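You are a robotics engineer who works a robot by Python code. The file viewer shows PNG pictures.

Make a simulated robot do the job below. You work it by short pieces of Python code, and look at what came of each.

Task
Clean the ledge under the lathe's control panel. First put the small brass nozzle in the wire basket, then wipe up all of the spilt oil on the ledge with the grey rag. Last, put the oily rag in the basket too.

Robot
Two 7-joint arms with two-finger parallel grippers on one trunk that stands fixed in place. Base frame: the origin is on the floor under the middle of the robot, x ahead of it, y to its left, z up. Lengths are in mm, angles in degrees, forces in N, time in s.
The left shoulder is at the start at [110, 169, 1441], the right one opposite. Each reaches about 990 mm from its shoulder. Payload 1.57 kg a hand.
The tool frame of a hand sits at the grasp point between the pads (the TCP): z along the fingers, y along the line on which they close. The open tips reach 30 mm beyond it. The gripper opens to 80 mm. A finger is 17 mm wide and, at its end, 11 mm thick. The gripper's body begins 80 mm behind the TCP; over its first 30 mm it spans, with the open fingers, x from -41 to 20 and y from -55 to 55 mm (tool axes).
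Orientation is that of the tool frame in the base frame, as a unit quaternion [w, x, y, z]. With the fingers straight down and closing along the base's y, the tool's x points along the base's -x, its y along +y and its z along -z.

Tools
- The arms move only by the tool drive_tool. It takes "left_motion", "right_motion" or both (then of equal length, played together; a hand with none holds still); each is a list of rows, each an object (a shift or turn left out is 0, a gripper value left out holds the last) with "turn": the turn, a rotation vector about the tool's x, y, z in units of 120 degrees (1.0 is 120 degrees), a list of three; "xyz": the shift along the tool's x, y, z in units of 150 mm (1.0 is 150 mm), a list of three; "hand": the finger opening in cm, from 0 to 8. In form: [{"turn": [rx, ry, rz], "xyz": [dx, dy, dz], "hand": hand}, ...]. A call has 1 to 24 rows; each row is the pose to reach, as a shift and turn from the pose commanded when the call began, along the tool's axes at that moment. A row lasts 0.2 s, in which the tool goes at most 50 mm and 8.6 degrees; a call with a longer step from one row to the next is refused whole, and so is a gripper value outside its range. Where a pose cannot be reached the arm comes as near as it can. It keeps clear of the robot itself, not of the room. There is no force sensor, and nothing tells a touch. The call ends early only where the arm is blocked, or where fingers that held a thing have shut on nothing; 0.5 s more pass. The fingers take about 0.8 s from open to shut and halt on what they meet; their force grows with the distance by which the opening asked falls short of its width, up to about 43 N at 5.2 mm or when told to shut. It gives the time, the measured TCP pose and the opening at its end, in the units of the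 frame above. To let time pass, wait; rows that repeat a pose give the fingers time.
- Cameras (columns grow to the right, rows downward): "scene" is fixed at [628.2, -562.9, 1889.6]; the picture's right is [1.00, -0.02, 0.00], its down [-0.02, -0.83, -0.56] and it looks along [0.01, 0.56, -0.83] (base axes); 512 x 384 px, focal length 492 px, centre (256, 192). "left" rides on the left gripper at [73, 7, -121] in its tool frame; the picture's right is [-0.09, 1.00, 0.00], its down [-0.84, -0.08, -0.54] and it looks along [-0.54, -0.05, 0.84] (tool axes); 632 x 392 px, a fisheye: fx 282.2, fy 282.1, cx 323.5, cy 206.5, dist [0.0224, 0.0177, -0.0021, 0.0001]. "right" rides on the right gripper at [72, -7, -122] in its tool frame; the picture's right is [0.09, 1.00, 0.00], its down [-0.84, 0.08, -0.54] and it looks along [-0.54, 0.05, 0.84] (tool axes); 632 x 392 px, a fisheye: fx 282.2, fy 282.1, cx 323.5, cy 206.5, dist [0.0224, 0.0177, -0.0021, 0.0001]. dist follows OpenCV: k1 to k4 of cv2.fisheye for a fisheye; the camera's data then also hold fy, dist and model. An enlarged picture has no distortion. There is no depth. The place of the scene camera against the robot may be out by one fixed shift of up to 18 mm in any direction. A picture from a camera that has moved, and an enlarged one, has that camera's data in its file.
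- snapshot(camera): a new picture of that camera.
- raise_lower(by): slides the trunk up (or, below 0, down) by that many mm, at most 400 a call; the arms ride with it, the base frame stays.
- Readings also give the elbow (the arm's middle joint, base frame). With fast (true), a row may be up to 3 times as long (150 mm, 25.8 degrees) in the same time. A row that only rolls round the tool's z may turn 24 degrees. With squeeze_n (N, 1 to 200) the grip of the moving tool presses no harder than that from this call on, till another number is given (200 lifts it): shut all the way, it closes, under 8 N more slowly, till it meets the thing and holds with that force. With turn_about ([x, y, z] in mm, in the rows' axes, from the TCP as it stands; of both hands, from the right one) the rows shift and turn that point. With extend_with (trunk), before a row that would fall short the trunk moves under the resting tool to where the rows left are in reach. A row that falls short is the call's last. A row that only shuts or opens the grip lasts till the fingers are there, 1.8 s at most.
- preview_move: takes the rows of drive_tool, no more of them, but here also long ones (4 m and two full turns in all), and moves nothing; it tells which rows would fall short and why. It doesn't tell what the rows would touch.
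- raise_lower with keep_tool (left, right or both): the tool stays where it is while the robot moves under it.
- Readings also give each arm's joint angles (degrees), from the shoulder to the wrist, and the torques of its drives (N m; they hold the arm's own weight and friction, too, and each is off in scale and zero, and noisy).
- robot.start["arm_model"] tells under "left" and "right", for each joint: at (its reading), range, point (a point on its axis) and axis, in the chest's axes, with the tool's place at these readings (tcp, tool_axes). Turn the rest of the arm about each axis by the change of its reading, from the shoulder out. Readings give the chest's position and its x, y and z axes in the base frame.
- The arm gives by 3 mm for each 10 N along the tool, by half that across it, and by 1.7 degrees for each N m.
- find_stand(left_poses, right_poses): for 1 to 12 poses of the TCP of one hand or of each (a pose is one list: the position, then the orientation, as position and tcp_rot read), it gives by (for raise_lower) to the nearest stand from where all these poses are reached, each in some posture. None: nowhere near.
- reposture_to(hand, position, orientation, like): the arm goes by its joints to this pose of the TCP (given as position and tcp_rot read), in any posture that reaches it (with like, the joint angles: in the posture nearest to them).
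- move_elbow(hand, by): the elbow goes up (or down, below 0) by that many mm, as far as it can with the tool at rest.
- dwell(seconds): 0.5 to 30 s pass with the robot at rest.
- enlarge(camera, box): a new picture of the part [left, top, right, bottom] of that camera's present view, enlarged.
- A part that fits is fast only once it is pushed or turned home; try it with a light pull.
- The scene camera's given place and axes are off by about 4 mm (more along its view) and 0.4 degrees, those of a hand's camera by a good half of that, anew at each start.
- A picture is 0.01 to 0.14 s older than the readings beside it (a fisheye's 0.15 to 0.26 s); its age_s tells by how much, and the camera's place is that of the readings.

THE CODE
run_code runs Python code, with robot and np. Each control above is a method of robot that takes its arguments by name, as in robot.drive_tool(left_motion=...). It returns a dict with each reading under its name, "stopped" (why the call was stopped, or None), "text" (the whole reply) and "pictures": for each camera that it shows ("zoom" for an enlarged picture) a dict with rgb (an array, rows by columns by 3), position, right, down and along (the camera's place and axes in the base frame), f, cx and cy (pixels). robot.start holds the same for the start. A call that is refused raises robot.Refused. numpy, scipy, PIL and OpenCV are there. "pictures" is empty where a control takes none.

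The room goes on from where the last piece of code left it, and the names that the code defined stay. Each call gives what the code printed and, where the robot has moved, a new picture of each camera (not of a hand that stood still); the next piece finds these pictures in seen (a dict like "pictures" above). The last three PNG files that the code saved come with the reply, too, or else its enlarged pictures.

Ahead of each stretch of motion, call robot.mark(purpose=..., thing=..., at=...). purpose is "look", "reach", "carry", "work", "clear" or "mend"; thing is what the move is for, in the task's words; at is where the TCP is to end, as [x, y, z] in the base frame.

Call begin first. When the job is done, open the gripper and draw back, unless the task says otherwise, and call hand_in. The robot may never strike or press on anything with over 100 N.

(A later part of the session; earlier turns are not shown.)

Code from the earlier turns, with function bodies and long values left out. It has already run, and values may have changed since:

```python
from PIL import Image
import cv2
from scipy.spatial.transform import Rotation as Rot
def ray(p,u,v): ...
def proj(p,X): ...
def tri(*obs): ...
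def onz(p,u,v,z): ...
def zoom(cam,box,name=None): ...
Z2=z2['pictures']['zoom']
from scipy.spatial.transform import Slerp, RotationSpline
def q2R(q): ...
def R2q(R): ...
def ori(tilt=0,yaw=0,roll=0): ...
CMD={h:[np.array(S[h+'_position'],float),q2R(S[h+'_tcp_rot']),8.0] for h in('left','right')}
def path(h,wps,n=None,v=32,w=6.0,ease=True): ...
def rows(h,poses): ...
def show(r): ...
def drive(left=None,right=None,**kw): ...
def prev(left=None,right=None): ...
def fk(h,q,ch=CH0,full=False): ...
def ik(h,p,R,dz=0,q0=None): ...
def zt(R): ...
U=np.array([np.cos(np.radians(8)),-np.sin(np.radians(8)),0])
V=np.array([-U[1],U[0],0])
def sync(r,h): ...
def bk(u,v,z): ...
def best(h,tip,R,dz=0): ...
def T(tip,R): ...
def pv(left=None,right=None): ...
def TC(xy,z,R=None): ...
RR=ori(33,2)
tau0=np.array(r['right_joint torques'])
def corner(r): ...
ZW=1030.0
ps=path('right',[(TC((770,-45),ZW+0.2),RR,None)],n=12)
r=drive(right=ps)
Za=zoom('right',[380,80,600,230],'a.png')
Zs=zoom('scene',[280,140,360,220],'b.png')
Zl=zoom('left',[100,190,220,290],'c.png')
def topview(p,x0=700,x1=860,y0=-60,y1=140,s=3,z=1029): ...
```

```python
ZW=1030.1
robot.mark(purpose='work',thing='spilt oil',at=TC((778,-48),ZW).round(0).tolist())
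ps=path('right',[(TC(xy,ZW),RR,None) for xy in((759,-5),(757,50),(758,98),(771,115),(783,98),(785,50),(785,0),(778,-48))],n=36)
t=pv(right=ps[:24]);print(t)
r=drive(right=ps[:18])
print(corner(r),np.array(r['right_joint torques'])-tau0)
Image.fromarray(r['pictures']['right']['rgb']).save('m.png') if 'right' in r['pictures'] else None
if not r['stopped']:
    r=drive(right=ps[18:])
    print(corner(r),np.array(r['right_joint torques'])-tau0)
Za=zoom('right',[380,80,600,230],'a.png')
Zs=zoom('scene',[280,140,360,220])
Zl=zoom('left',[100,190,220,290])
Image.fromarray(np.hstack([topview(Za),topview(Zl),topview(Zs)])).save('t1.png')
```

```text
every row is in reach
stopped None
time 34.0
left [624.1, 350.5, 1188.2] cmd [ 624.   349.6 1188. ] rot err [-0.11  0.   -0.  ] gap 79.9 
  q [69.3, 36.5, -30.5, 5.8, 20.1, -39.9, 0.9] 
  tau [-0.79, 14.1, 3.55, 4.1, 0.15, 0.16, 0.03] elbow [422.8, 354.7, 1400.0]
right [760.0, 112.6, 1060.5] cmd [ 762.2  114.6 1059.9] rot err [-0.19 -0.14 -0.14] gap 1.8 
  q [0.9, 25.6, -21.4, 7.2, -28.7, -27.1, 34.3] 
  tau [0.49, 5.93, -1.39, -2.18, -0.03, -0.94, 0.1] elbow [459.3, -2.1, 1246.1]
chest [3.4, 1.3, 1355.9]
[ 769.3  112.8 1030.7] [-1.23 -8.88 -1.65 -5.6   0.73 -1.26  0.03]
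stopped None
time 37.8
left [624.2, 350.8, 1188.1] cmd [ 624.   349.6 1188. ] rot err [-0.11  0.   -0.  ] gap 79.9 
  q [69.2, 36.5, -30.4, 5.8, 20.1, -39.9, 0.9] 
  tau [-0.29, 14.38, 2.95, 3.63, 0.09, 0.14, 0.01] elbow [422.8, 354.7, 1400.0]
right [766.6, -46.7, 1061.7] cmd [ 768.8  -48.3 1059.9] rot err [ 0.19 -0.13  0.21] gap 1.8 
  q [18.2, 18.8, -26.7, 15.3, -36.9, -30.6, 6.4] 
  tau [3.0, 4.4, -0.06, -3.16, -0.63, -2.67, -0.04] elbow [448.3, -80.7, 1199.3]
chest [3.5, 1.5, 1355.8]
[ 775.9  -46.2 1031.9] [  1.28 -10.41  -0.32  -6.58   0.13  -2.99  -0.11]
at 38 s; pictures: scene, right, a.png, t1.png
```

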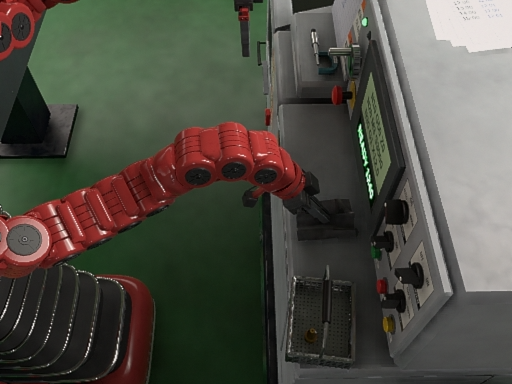

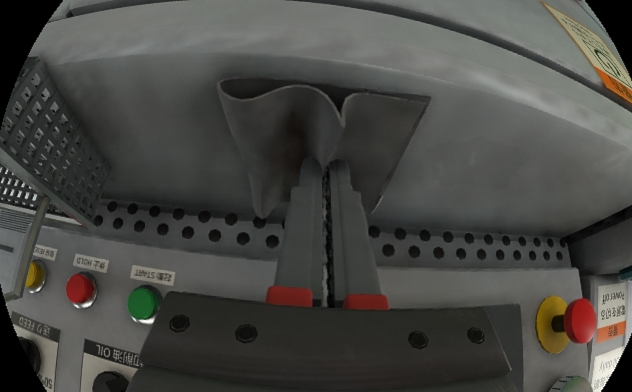

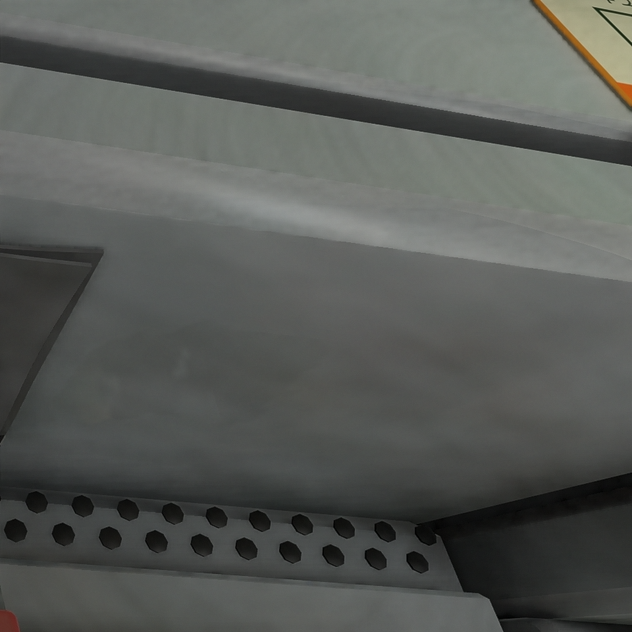

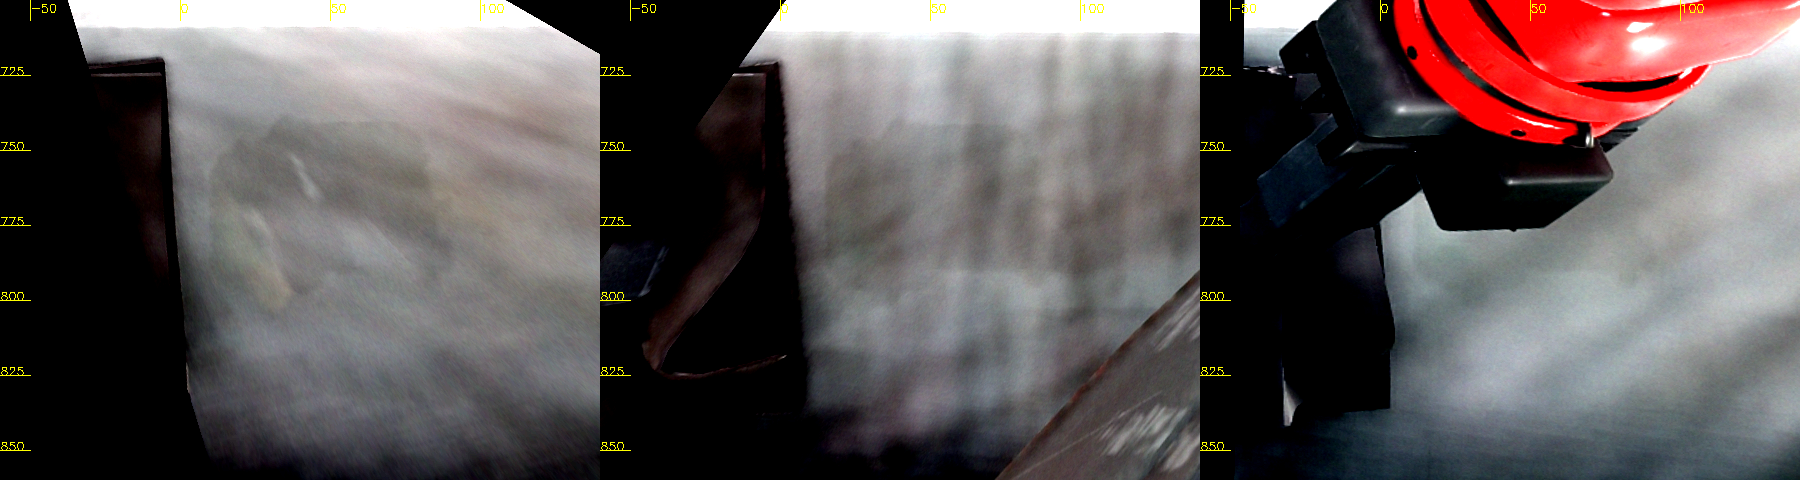

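```python
W2=(Za,Zs,Zl)
ps=path('right',[(TC(xy,ZW),RR,None) for xy in((790,0),(792,45),(786,85),(770,100),(754,85),(751,45),(756,5),(770,-48))],n=38)
r=drive(right=ps[:19])
print(corner(r),np.array(r['right_joint torques'])-tau0)
if not r['stopped']:
    r=drive(right=ps[19:])
    print(corner(r),np.array(r['right_joint torques'])-tau0)
Za=zoom('right',[380,80,600,230],'a.png')
Zs=zoom('scene',[280,140,360,220])
Zl=zoom('left',[100,190,220,290])
Image.fromarray(np.hstack([topview(Za),topview(Zl),topview(Zs)])).save('t1.png')
W3=(Za,Zs,Zl)
```

```text
stopped None
time 42.2
left [624.2, 350.7, 1188.1] cmd [ 624.   349.6 1188. ] rot err [-0.11  0.   -0.  ] gap 79.9 
  q [69.3, 36.5, -30.5, 5.9, 20.1, -39.9, 0.9] 
  tau [-0.81, 14.44, 2.9, 3.95, 0.1, 0.12, 0.06] elbow [422.8, 354.7, 1400.0]
right [759.9, 97.8, 1062.9] cmd [ 760.7   99.7 1059.9] rot err [-0.11 -0.25 -0.  ] gap 1.8 
  q [3.9, 24.5, -23.0, 8.4, -31.0, -27.7, 31.7] 
  tau [0.72, 5.13, -2.46, -3.05, 0.12, -1.99, 0.02] elbow [454.5, -10.6, 1237.0]
chest [3.8, 1.4, 1355.8]
[ 769.2   98.1 1033.1] [-1.   -9.68 -2.72 -6.47  0.88 -2.31 -0.05]
stopped None
time 46.4
left [624.0, 350.9, 1188.2] cmd [ 624.   349.6 1188. ] rot err [-0.11  0.   -0.  ] gap 79.9 
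  q [69.2, 36.5, -30.4, 5.9, 20.1, -39.9, 0.9] 
  tau [-0.51, 14.45, 2.92, 4.03, 0.12, 0.13, 0.02] elbow [422.8, 354.7, 1400.0]
right [759.0, -47.6, 1061.6] cmd [ 760.8  -48.3 1059.9] rot err [ 0.04 -0.13  0.28] gap 1.8 
  q [17.7, 18.1, -27.3, 16.2, -39.1, -31.1, 4.5] 
  tau [2.67, 6.01, -1.15, -1.31, -0.46, -1.58, 0.07] elbow [442.9, -75.9, 1198.7]
chest [3.3, 1.5, 1355.6]
[ 768.3  -47.2 1031.8] [ 0.95 -8.8  -1.41 -4.73  0.3  -1.9   0.  ]
at 46 s; pictures: scene, right, a.png, t1.png
```

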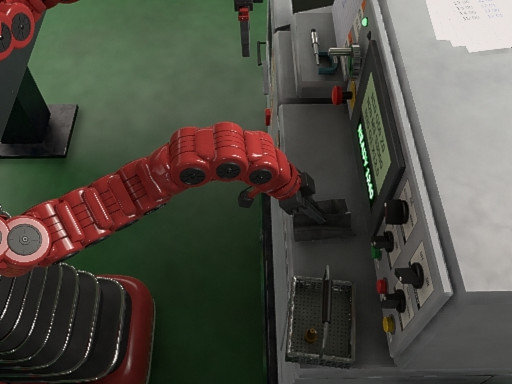

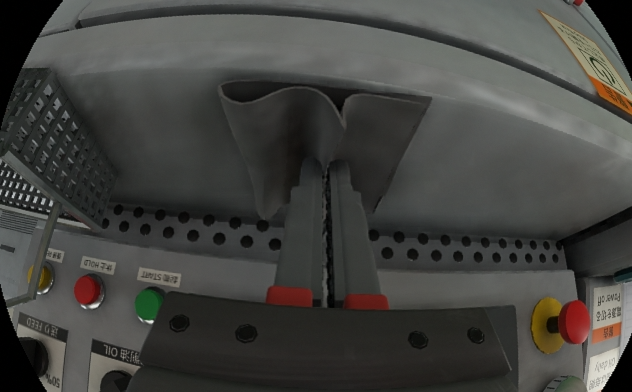

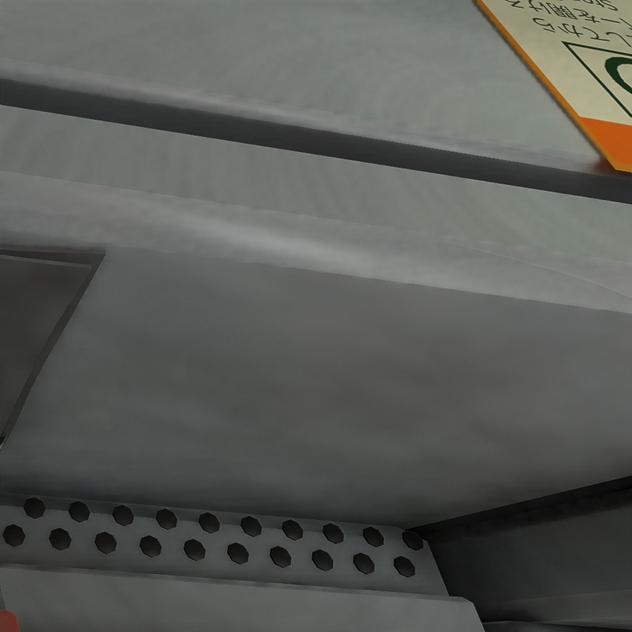

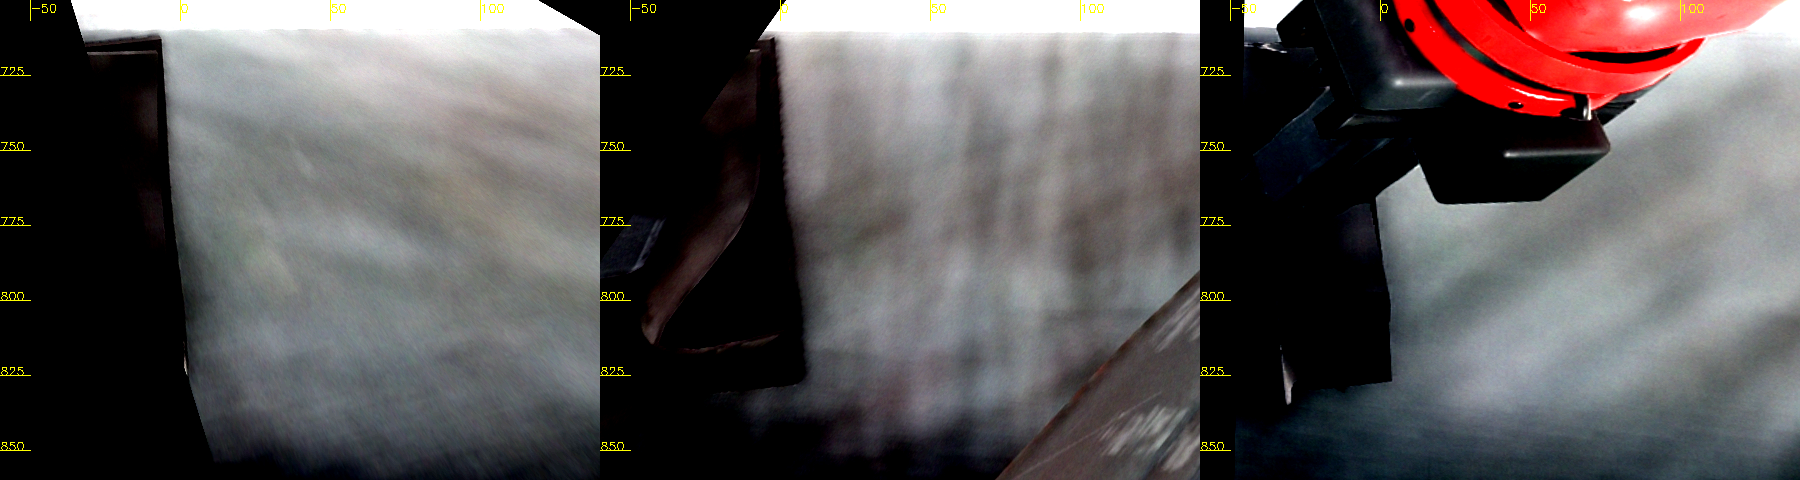

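```python
Zs1=zoom('scene',[270,95,370,200],'a.png')
Zs2=zoom('scene',[270,225,400,375],'b.png')
Zr=zoom('right',[90,60,250,220],'c.png')
def oriB(f,s=33,yaw=-90): return Rot.from_euler('z',-8,degrees=True)*Rot.from_euler('y',-f,degrees=True)*ori(s,yaw)
def TP(tip,R): return np.array(tip,float)-R.apply([8.5,0,30])
for yaw in (-90,90):
  for s in (33,20):
    for f in (0,10,20,30):
        R=oriB(f,s,yaw)
        rp=[(TP([755,-60,1130],RR),RR,None)]+[(TP(p,R),R,None) for p in([740,-100,1255],bk(25,68,1255),bk(25,68,1170),bk(35,68,1070))]
        print(yaw,s,f,pv(right=rp)[:230])
```

```text
-90 33 0 right hand would fall short: row 2, 3, 4, 5 (row 2: joint 2 at its end (1 is at the shoulder); short by 46.0 mm and 35.0 degrees; no clear posture reaches the last pose from here; it does with the tool turned by [9.0, -10.0, 6.0] 
-90 33 10 right hand would fall short: row 2, 3 (row 2: joint 2 at its end (1 is at the shoulder); short by 29.0 mm and 23.0 degrees; another posture of the arm reaches the last pose; with extend_with the robot looks for a place from which 
-90 33 20 right hand would fall short: row 2 (row 2: joint 2 at its end (1 is at the shoulder); short by 9.0 mm and 6.0 degrees; another posture of the arm reaches the last pose; with extend_with the robot looks for a place from which the r
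-90 33 30 every row is in reach
-90 20 0 right hand would fall short: row 2, 3, 4, 5 (row 2: joint 2 at its end (1 is at the shoulder); short by 45.0 mm and 34.0 degrees; no clear posture reaches the last pose from here; it does with the tool turned by [9.0, -11.0, 4.0] 
-90 20 10 right hand would fall short: row 2, 3 (row 2: joint 2, 6 at its end (1 is at the shoulder); short by 23.0 mm and 16.0 degrees; another posture of the arm reaches the last pose; with extend_with the robot looks for a place from whi
-90 20 20 every row is in reach
-90 20 30 every row is in reach
90 33 0 right hand would fall short: row 2, 3, 4, 5 (row 2: joint 2 at its end (1 is at the shoulder); short by 13.0 mm and 8.0 degrees; no clear posture reaches the last pose from here; it does with the tool turned by [-2.0, -12.0, -8.0]
90 33 10 right hand would fall short: row 3 (row 3: joint 2, 6 at its end (1 is at the shoulder); short by 29.0 mm and 0.0 degrees; another posture of the arm reaches the last pose; with extend_with the robot looks for a place from which t
90 33 20 every row is in reach
90 33 30 every row is in reach
90 20 0 right hand would fall short: row 2, 3, 4, 5 (row 2: joint 2, 6 at its end (1 is at the shoulder); short by 24.0 mm and 13.0 degrees; no clear posture reaches the last pose from here; it does with the tool turned by [-2.0, -14.0, -
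90 20 10 right hand would fall short: row 3 (row 3: joint 2, 6 at its end (1 is at the shoulder); short by 44.0 mm and 0.0 degrees; another posture of the arm reaches the last pose; with extend_with the robot looks for a place from which t
90 20 20 every row is in reach
90 20 30 every row is in reach
at 46 s; pictures: scene, a.png, b.png, c.png
```

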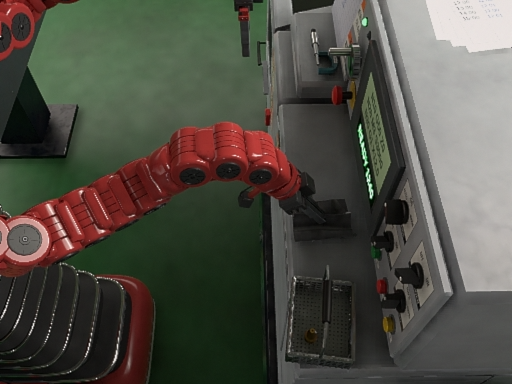

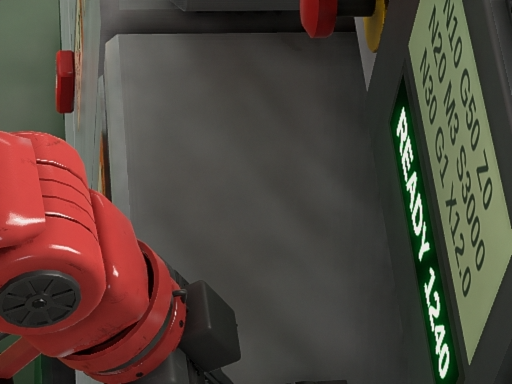

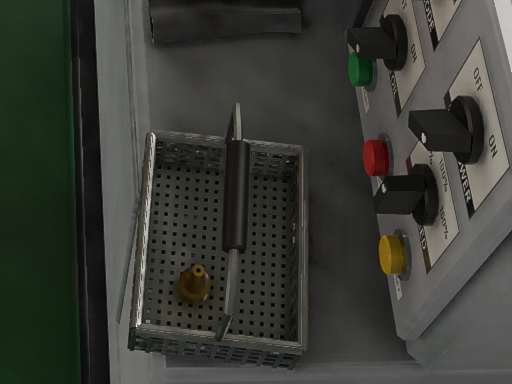

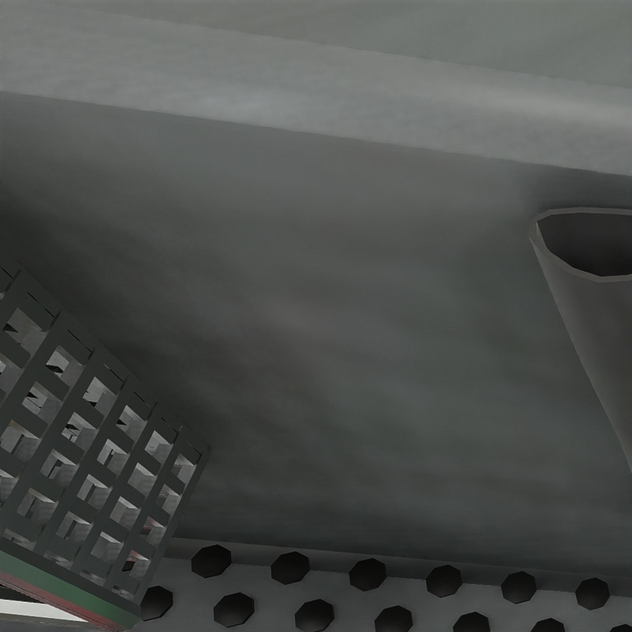

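```python
print([onz(Zs2,*p,z) for p,z in(((134,324),1083),((148,132),1081),((309,146),1081),((307,349),1083))])
RB=oriB(24)
mid=Slerp([0,1],Rot.concatenate([RR,RB]))
wps=[(TP([760,-49,1100],RR),RR,None),(TP([742,-62,1195],mid(0.3)),mid(0.3),None),(TP([730,-130,1258],mid(0.8)),mid(0.8),None),(TP(bk(22,68,1268),RB),RB,None)]
ps=path('right',wps,n=24,v=28,w=7)
pp=[CMD['right']]+ps
print([(round(float(np.linalg.norm(b[0]-a[0]))),round(float(np.degrees((a[1].inv()*b[1]).magnitude())),1)) for a,b in zip(pp,pp[1:])])
print(pv(right=ps))
```

```text
[array([ 684.4, -327.4, 1083. ]), array([ 702. , -194.7, 1081. ]), array([ 812.6, -207.6, 1081. ]), array([ 792.2, -345.4, 1083. ])]
[(3, 0.0), (9, 0.0), (14, 0.0), (19, 0.0), (23, 0.0), (26, 6.3), (26, 7.1), (23, 7.1), (19, 7.1), (14, 7.1), (13, 7.1), (13, 7.1), (12, 7.1), (13, 7.1), (13, 7.1), (13, 7.1), (15, 5.9), (22, 4.3), (28, 4.2), (27, 3.6), (23, 2.8), (17, 2.0), (10, 1.2), (3, 0.4)]
every row is in reach
at 46 s; pictures: scene
```

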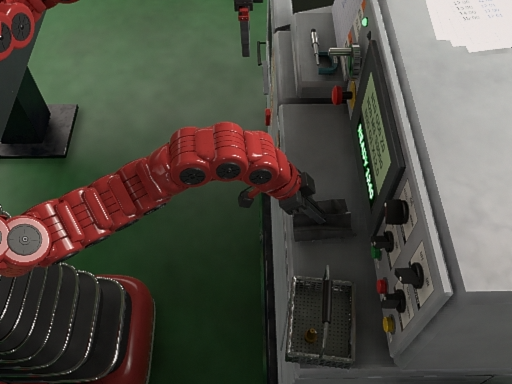

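```python
robot.mark(purpose='carry',thing='oily rag',at=TP(bk(35,70,1072),oriB(18)).round(0).tolist())
r=drive(right=ps)
print(corner(r))
Zs=zoom('scene',[240,180,400,384],'a.png')
Za=zoom('right',[190,20,460,260],'b.png')
Zl=zoom('left',[0,150,120,290],'c.png')
```

```text
stopped None
time 54.7
left [624.5, 350.8, 1187.9] cmd [ 624.   349.6 1188. ] rot err [-0.11  0.   -0.  ] gap 79.9 
  q [69.3, 36.9, -30.3, 5.7, 21.2, -39.8, 0.9] 
  tau [-0.39, 14.18, 3.19, 4.06, 0.13, 0.1, 0.01] elbow [421.3, 350.9, 1398.2]
right [703.8, -257.4, 1297.4] cmd [ 703.5 -257.  1295.2] rot err [-0.25 -0.08  0.23] gap 2.3 
  q [-46.1, 34.4, 23.1, 8.7, -47.2, -35.1, 79.0] 
  tau [2.09, 10.45, -1.74, 3.26, -0.85, 0.37, 0.14] elbow [468.1, -55.7, 1392.7]
chest [4.2, 0.4, 1351.8]
[ 714.6 -268.3 1270.2]
at 55 s; pictures: scene, right, a.png, b.png, c.png
```

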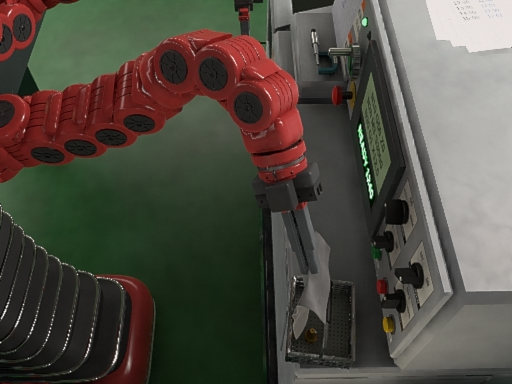

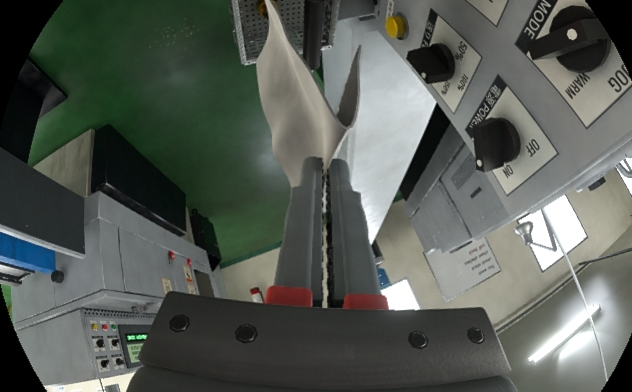

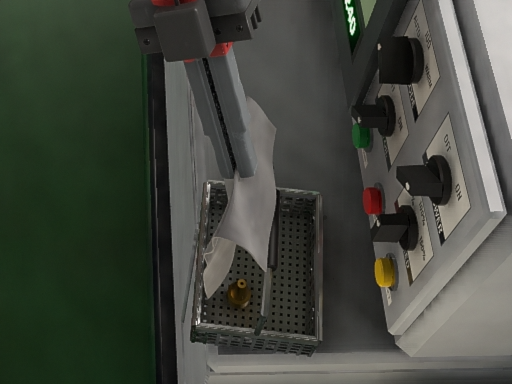

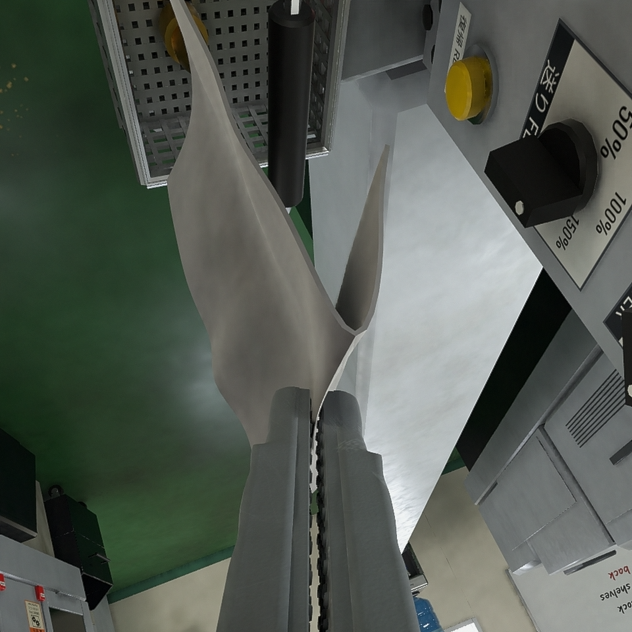

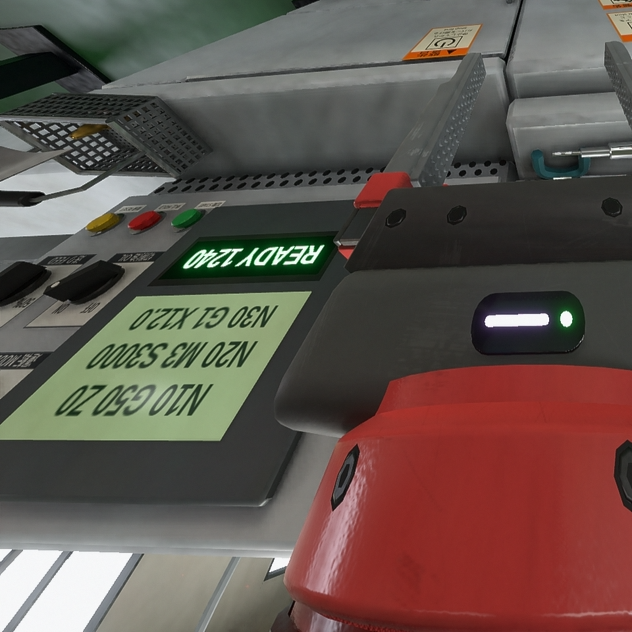

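```python
B0=np.array([683.5,-328.5,0])
def uvz(X):
    X=np.array(X)-B0;return np.round([X@U,X@V,X[2]],1)
def tb(*o):
    X,e=tri(*o);return uvz(X),e
print('tip',uvz(corner(r)))
print('bottom -y',tb((Zs,208,298),(Za,168,178)))
print('rim near -y',tb((Zs,194,328),(Za,146,187)))
print('rim far -y',tb((Zs,320,342),(Za,328,155)))
print('short flap +y',tb((Zs,276,129),(Za,388,145)),'or -y',tb((Zs,266,270),(Za,388,145)))
print('ridge +y',tb((Zs,250,97),(Za,356,334)))
Zs2=zoom('scene',[280,260,360,372],'a.png')
Za2=zoom('right',[225,0,345,90],'b.png')
Zl2=zoom('left',[0,205,55,260],'c.png')
Zs0,Za0,Zl0=Zs,Za,Zl
```

```text
tip [  22.4   63.9 1270.2]
bottom -y (array([  10.9,   17.5, 1103.9]), [1.0, 1.0])
rim near -y (array([   1.6,   -2.4, 1080.8]), [0.9, 0.9])
rim far -y (array([ 109. ,   -1.9, 1082. ]), [0.3, 0.3])
short flap +y (array([  48.5,  114.6, 1237.5]), [0.5, 0.5]) or -y (array([  77. ,   43.7, 1151.6]), [26.3, 26.3])
ridge +y (array([  21. ,  111. , 1287.8]), [1.6, 1.6])
at 56 s; pictures: a.png, b.png, c.png
```

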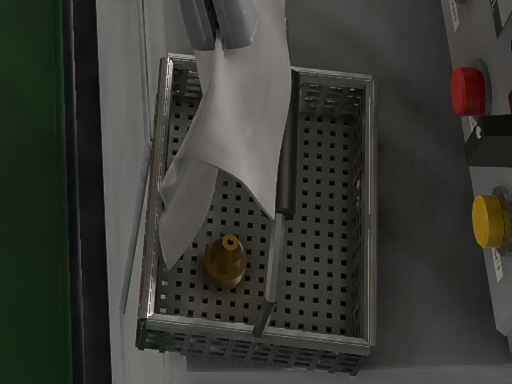

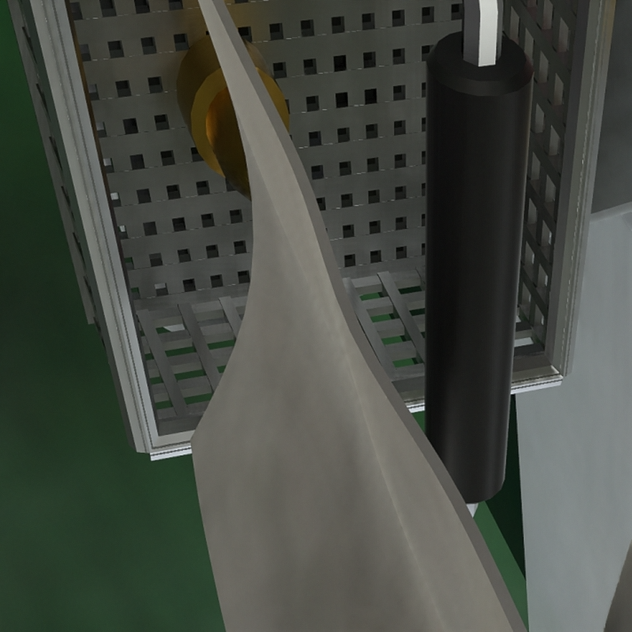

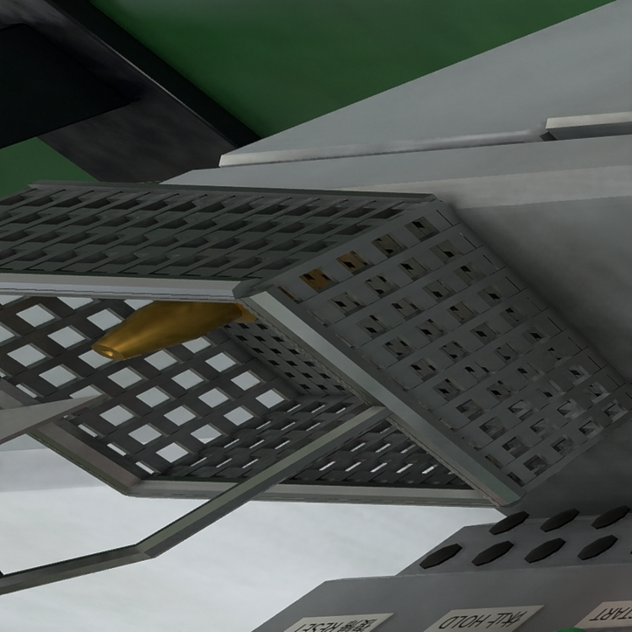

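```python
c1,_=tri((Zs2,168,269),(Za2,191,441));print(uvz(c1))
for z in (1095,1100,1105,1110,1115,1120):
    X=onz(Zl2,103,396,z);print(uvz(X),round(np.linalg.norm(X-c1)),proj(Za2,X).round(),proj(Zs2,X).round())
print('rim near +y',tb((Zs2,163,56),(Zl2,240,290)),'far +y',tb((Zs2,376,77),(Zl2,512,506)),'knee',tb((Zl2,143,552),(Z2,254,48)))
Zl=zoom('left',[55,185,215,290],'a.png')
Zsc=zoom('scene',[280,170,380,285],'b.png')
Image.fromarray(topview(Zl,y0=-190,y1=140)).save('t1.png')
```

```text
[   9.9   17.  1104.3]
[  31.7   96.8 1095. ] 83 [223. -68.] [223. 122.]
[  25.6  110.  1100. ] 94 [ 179. -163.] [213.  92.]
[  19.4  123.4 1105. ] 107 [ 127. -276.] [203.  62.]
[  13.2  136.8 1110. ] 120 [  64. -412.] [193.  33.]
[   7.   150.1 1115. ] 134 [ -13. -579.] [184.   3.]
[9.000e-01 1.635e+02 1.120e+03] 148 [-110. -789.] [174. -26.]
rim near +y (array([1.0000e+00, 1.3850e+02, 1.0758e+03]), [1.2, 1.2]) far +y (array([ 111.3,  139.5, 1075.8]), [0.7, 0.7]) knee (array([  56. ,  137.2, 1131.4]), [1.3, 1.3])
at 56 s; pictures: a.png, b.png, t1.png
```

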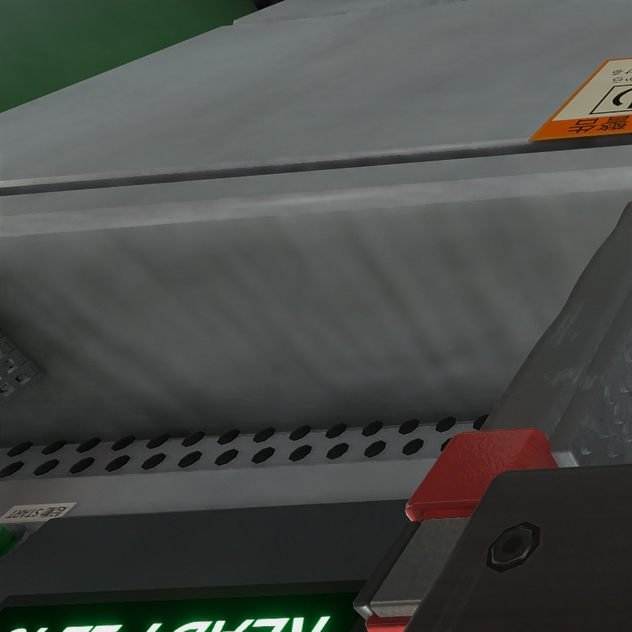

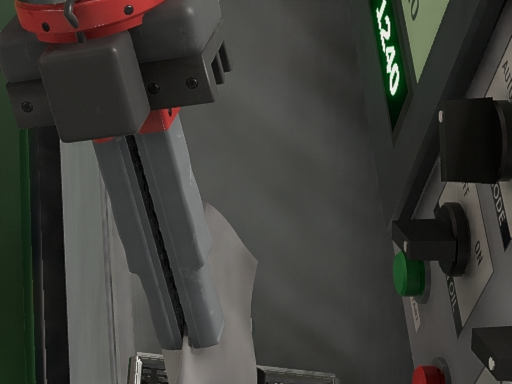

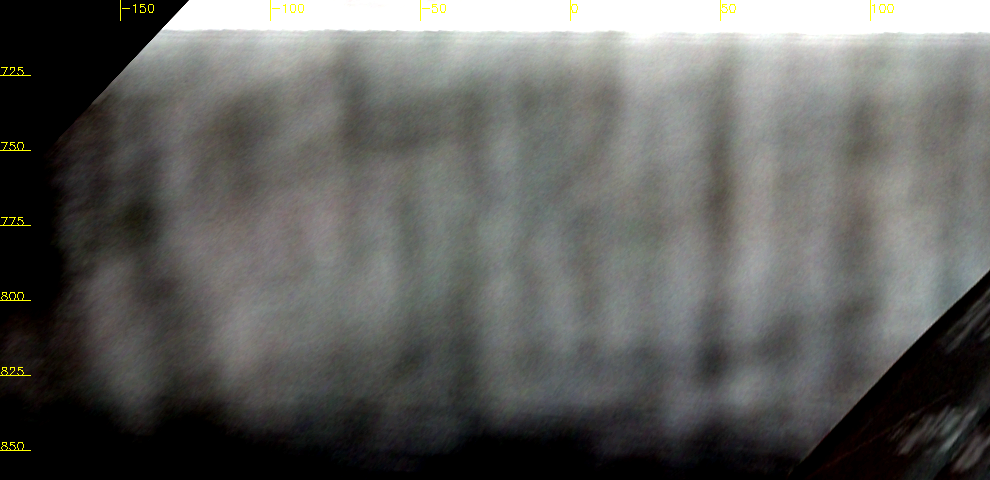

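```python
sync(r,'right')
ps=path('right',[(TP(bk(29,56,1254),RB),RB,None),(TP(bk(30,58,1215),RB),RB,None)],n=7)
print(pv(right=ps))
r=drive(right=ps)
print(uvz(corner(r)))
Zs=zoom('scene',[270,235,370,372],'a.png')
Za=zoom('right',[200,0,400,170],'b.png')
Zl=zoom('left',[0,205,55,260],'c.png')
```

```text
every row is in reach
stopped None
time 57.5
left [624.4, 350.8, 1188.0] cmd [ 624.   349.6 1188. ] rot err [-0.11  0.   -0.  ] gap 79.9 
  q [69.4, 36.7, -30.4, 5.8, 20.7, -39.8, 0.9] 
  tau [-0.46, 14.33, 3.25, 3.65, 0.12, 0.17, 0.03] elbow [421.3, 350.9, 1398.2]
right [711.1, -263.9, 1242.2] cmd [ 710.6 -264.4 1242.2] rot err [ 0.16 -0.11 -0.22] gap 2.3 
  q [-49.9, 32.1, 27.5, 8.4, -39.6, -33.5, 82.7] 
  tau [1.02, 10.27, -0.28, 3.39, -0.94, 0.42, 0.11] elbow [468.3, -64.6, 1357.7]
chest [4.4, 1.5, 1354.3]
[  30.4   58.6 1215. ]
at 58 s; pictures: scene, right, a.png, b.png, c.png
```

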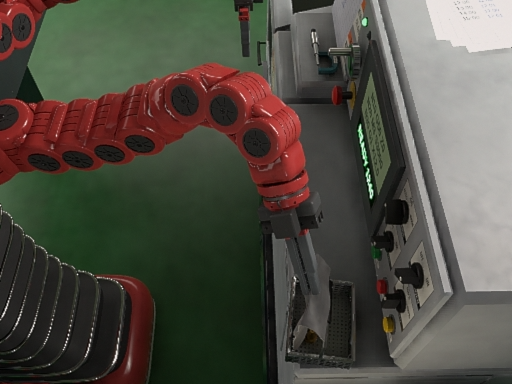

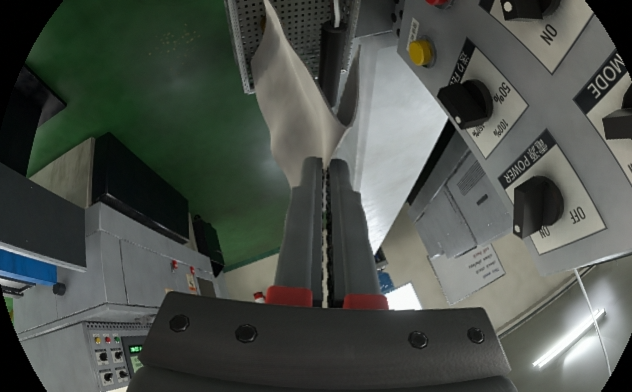

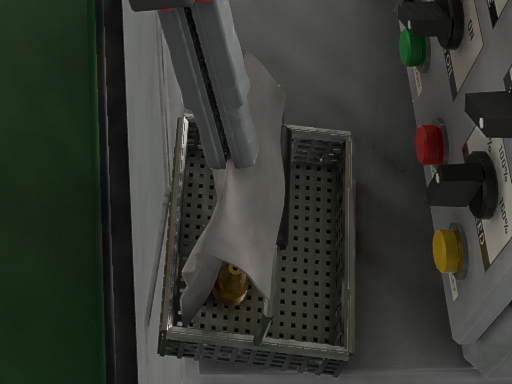

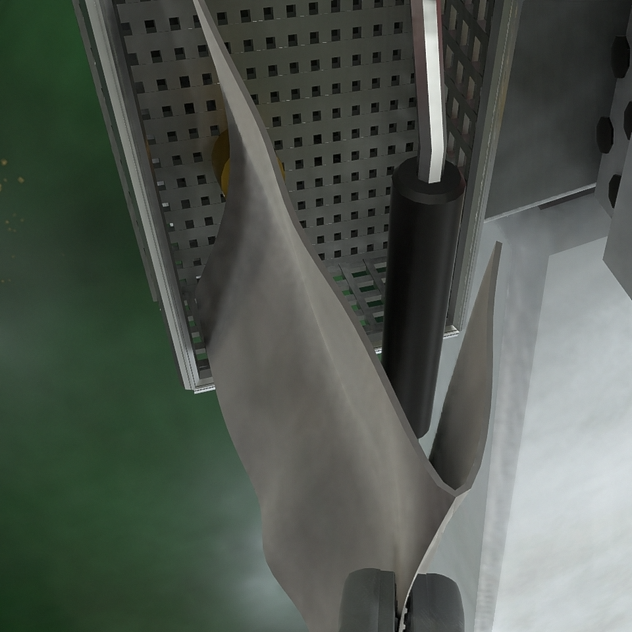

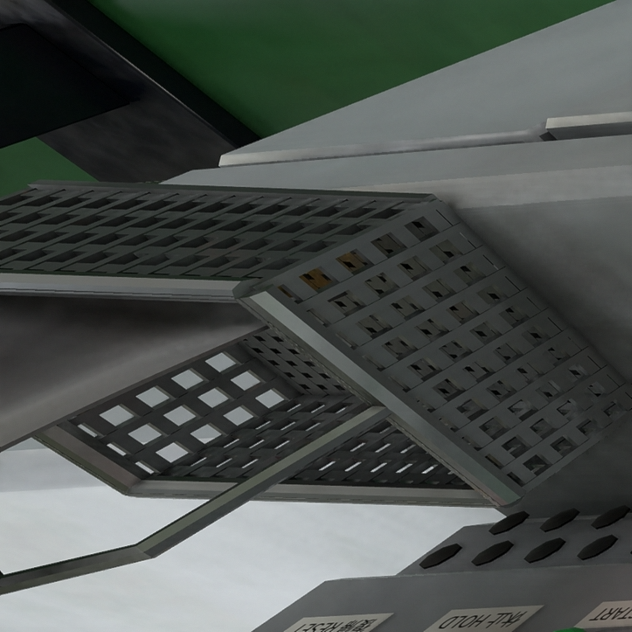

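```python
sync(r,'right')
ps=path('right',[(TP(bk(22,62,1190),RB),RB,None),(TP(bk(27,67,1162),RB),RB,None),(TP(bk(31,72,1130),RB),RB,None)],n=11)
print(pv(right=ps))
r=drive(right=ps)
print(uvz(corner(r)))
Zs=zoom('scene',[270,255,370,372],'a.png')
Za=zoom('right',[200,0,420,200],'b.png')
Zl=zoom('left',[0,205,55,260],'c.png')
```

```text
every row is in reach
stopped None
time 60.3
left [624.5, 350.8, 1188.0] cmd [ 624.   349.6 1188. ] rot err [-0.11  0.   -0.  ] gap 79.9 
  q [69.5, 36.6, -30.5, 5.7, 20.6, -39.7, 0.9] 
  tau [-0.17, 14.53, 3.28, 4.15, 0.1, 0.11, -0.04] elbow [421.3, 350.9, 1398.2]
right [712.0, -249.0, 1156.1] cmd [ 713.5 -250.7 1157.2] rot err [0.03 0.07 0.05] gap 2.3 
  q [-54.8, 27.1, 31.4, 8.6, -26.0, -32.4, 90.3] 
  tau [2.06, 9.79, 1.88, 3.91, -0.99, 0.43, 0.1] elbow [461.6, -63.1, 1290.4]
chest [5.7, 0.7, 1355.6]
[  29.3   73.5 1128.9]
at 61 s; pictures: scene, right, a.png, b.png, c.png
```

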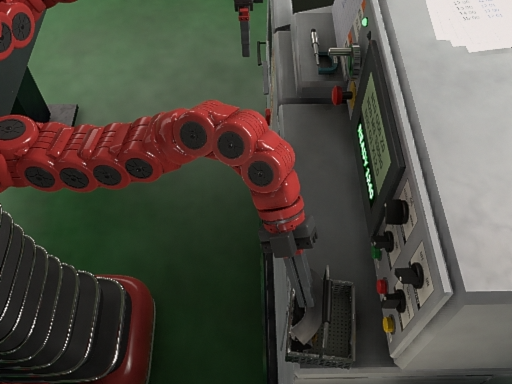

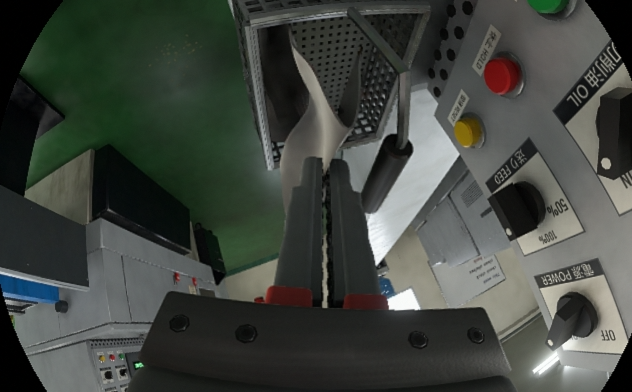

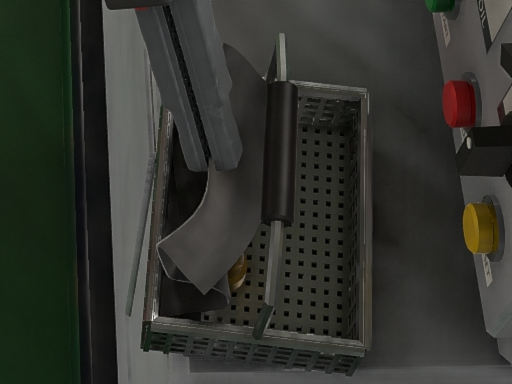

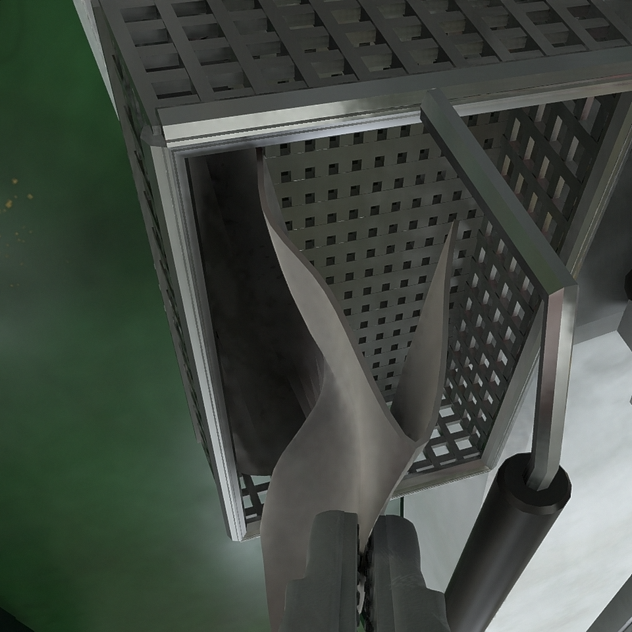

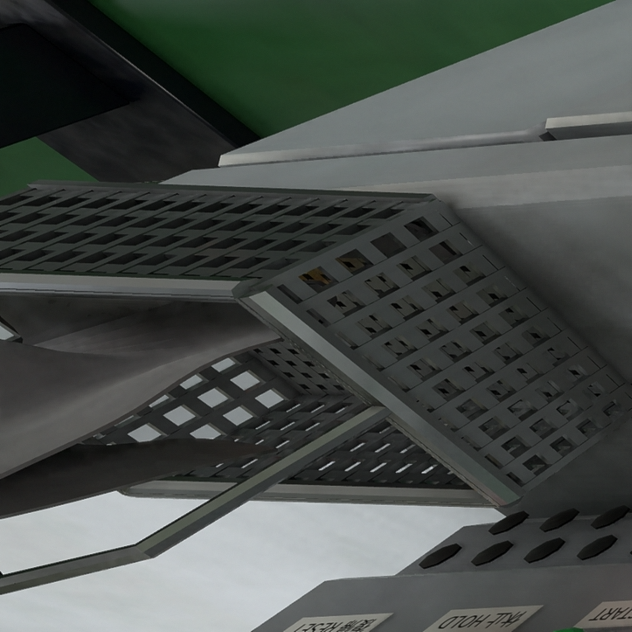

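```python
sync(r,'right')
def seg(a,b,n=40): return np.linspace(bk(*a),bk(*b),n)
OBS={'grip':(seg((55,33,1152),(55,104,1152)),7.5),
 'strut':(np.vstack([seg((55,137,1080),(55,137,1137)),seg((55,137,1137),(55,110,1152)),seg((55,-2,1080),(55,-2,1137)),seg((55,-2,1137),(55,27,1152))]),3),
 'rim':(np.vstack([seg((2,0,1079),(2,135,1079)),seg((2,135,1079),(108,135,1079)),seg((2,0,1079),(108,0,1079))]),3.5),
 'nozzle':(seg((41,44,1035),(41,44,1064)),6)}
def clear(p,R,gap):
    h=gap/2
    boxes=[((-8.5,-h-11,8),(8.5,h+11,30)),((-9,-h-16,-30),(9,h+16,8)),((-11,-h-18,-80),(11,h+18,-30)),((-41,-55,-110),(20,55,-80)),((-48,-50,-220),(48,50,-110)),((20,-32,-150),(100,20,-105))]
    out={}
    for k,(P,rad) in OBS.items():
        Q=R.inv().apply(P-p)
        out[k]=round(float(min(np.linalg.norm(np.maximum(0,np.maximum(np.array(lo)-Q,Q-np.array(hi))),axis=1).min() for lo,hi in boxes)-rad))
    return out
print('now',clear(CMD['right'][0],CMD['right'][1],2))
print('curl',tb((Zs,157,244),(Za,266,600)))
for f,s,yw in ((24,33,-90),(30,33,-90),(20,33,-72),(25,33,-72),(25,25,-72)):
    R=oriB(f,s,yw)
    for u,v,z in ((50,76,1085),(55,76,1075),(58,78,1066)):
        p=TP(bk(u,v,z),R)
        print((f,s,yw),(u,v,z),clear(p,R,2),clear(p,R,18),pv(right=[(p,R,None)])[:60])
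```

```text
now {'grip': 10, 'strut': 26, 'rim': 44, 'nozzle': 65}
curl (array([   2.4,   24.9, 1122.4]), [1.6, 1.6])
(24, 33, -90) (50, 76, 1085) {'grip': 5, 'strut': 8, 'rim': 26, 'nozzle': 25} {'grip': -3, 'strut': 0, 'rim': 18, 'nozzle': 24} every row is in reach
(24, 33, -90) (55, 76, 1075) {'grip': 5, 'strut': 7, 'rim': 26, 'nozzle': 17} {'grip': -3, 'strut': -1, 'rim': 18, 'nozzle': 16} every row is in reach
(24, 33, -90) (58, 78, 1066) {'grip': 6, 'strut': 6, 'rim': 25, 'nozzle': 15} {'grip': -2, 'strut': -2, 'rim': 17, 'nozzle': 14} every row is in reach
(30, 33, -90) (50, 76, 1085) {'grip': 11, 'strut': 14, 'rim': 24, 'nozzle': 24} {'grip': 3, 'strut': 6, 'rim': 16, 'nozzle': 23} every row is in reach
(30, 33, -90) (55, 76, 1075) {'grip': 12, 'strut': 13, 'rim': 23, 'nozzle': 16} {'grip': 4, 'strut': 6, 'rim': 15, 'nozzle': 15} every row is in reach
(30, 33, -90) (58, 78, 1066) {'grip': 14, 'strut': 14, 'rim': 21, 'nozzle': 14} {'grip': 6, 'strut': 6, 'rim': 13, 'nozzle': 14} every row is in reach
(20, 33, -72) (50, 76, 1085) {'grip': 7, 'strut': 15, 'rim': 25, 'nozzle': 25} {'grip': 0, 'strut': 7, 'rim': 17, 'nozzle': 22} every row is in reach
(20, 33, -72) (55, 76, 1075) {'grip': 8, 'strut': 14, 'rim': 24, 'nozzle': 17} {'grip': 1, 'strut': 6, 'rim': 16, 'nozzle': 13} every row is in reach
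(20, 33, -72) (58, 78, 1066) {'grip': 11, 'strut': 14, 'rim': 22, 'nozzle': 14} {'grip': 5, 'strut': 6, 'rim': 14, 'nozzle': 9} every row is in reach
(25, 33, -72) (50, 76, 1085) {'grip': 12, 'strut': 20, 'rim': 23, 'nozzle': 24} {'grip': 5, 'strut': 12, 'rim': 15, 'nozzle': 21} every row is in reach
(25, 33, -72) (55, 76, 1075) {'grip': 13, 'strut': 19, 'rim': 21, 'nozzle': 16} {'grip': 6, 'strut': 11, 'rim': 13, 'nozzle': 12} every row is in reach
(25, 33, -72) (58, 78, 1066) {'grip': 17, 'strut': 19, 'rim': 18, 'nozzle': 14} {'grip': 10, 'strut': 12, 'rim': 10, 'nozzle': 9} every row is in reach
(25, 25, -72) (50, 76, 1085) {'grip': 10, 'strut': 20, 'rim': 24, 'nozzle': 22} {'grip': 3, 'strut': 12, 'rim': 16, 'nozzle': 19} every row is in reach
(25, 25, -72) (55, 76, 1075) {'grip': 10, 'strut': 19, 'rim': 23, 'nozzle': 15} {'grip': 3, 'strut': 11, 'rim': 15, 'nozzle': 10} every row is in reach
(25, 25, -72) (58, 78, 1066) {'grip': 13, 'strut': 20, 'rim': 20, 'nozzle': 12} {'grip': 5, 'strut': 12, 'rim': 13, 'nozzle': 7} every row is in reach
at 61 s; pictures: scene
```

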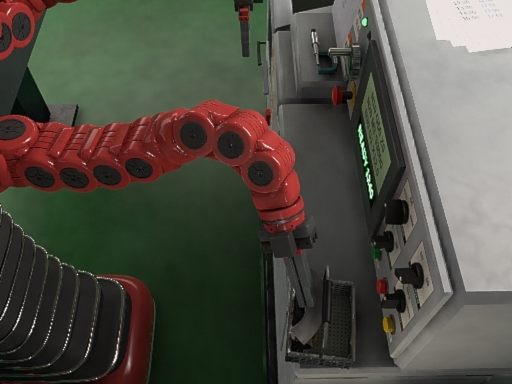

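```python
RF=oriB(26,33,-72);RM=oriB(26,33,-79)
ps=path('right',[(TP(bk(41,75,1108),RM),RM,None),(TP(bk(57,76,1070),RF),RF,None)],n=9)
cl=[clear(p,R,2) for p,R,_ in ps];print(cl)
t=pv(right=ps);print(t)
if t.startswith('every') and min(min(c.values()) for c in cl)>=7:
    robot.mark(purpose='carry',thing='oily rag',at=ps[-1][0].round(0).tolist())
    r=drive(right=ps)
    print(uvz(corner(r)))
    Zs=zoom('scene',[270,265,370,372],'a.png')
    Za=zoom('right',[200,20,450,240],'b.png')
    Zl=zoom('left',[0,205,55,260],'c.png')
```

```text
[{'grip': 10, 'strut': 26, 'rim': 44, 'nozzle': 64}, {'grip': 9, 'strut': 25, 'rim': 43, 'nozzle': 62}, {'grip': 9, 'strut': 22, 'rim': 40, 'nozzle': 57}, {'grip': 7, 'strut': 20, 'rim': 37, 'nozzle': 51}, {'grip': 8, 'strut': 19, 'rim': 34, 'nozzle': 44}, {'grip': 10, 'strut': 19, 'rim': 30, 'nozzle': 36}, {'grip': 12, 'strut': 19, 'rim': 24, 'nozzle': 25}, {'grip': 14, 'strut': 21, 'rim': 20, 'nozzle': 16}, {'grip': 16, 'strut': 21, 'rim': 19, 'nozzle': 13}]
every row is in reach
stopped None
time 62.9
left [624.5, 350.5, 1188.0] cmd [ 624.   349.6 1188. ] rot err [-0.11  0.   -0.  ] gap 79.9 
  q [69.3, 36.6, -30.4, 5.8, 20.5, -39.8, 0.9] 
  tau [-0.52, 14.17, 3.38, 4.08, 0.07, 0.11, 0.02] elbow [421.3, 350.9, 1398.2]
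right [737.1, -251.6, 1094.4] cmd [ 736.3 -250.3 1095.5] rot err [-0.13  0.12  0.  ] gap 2.3 
  q [-45.6, 17.3, 30.1, 15.5, -4.2, -33.0, 86.9] 
  tau [1.84, 10.6, 5.53, 3.19, -1.11, 0.39, 0.09] elbow [444.3, -119.7, 1192.8]
chest [4.2, 1.0, 1354.7]
[  58.    74.8 1068.9]
at 63 s; pictures: scene, right, a.png, b.png, c.png
```

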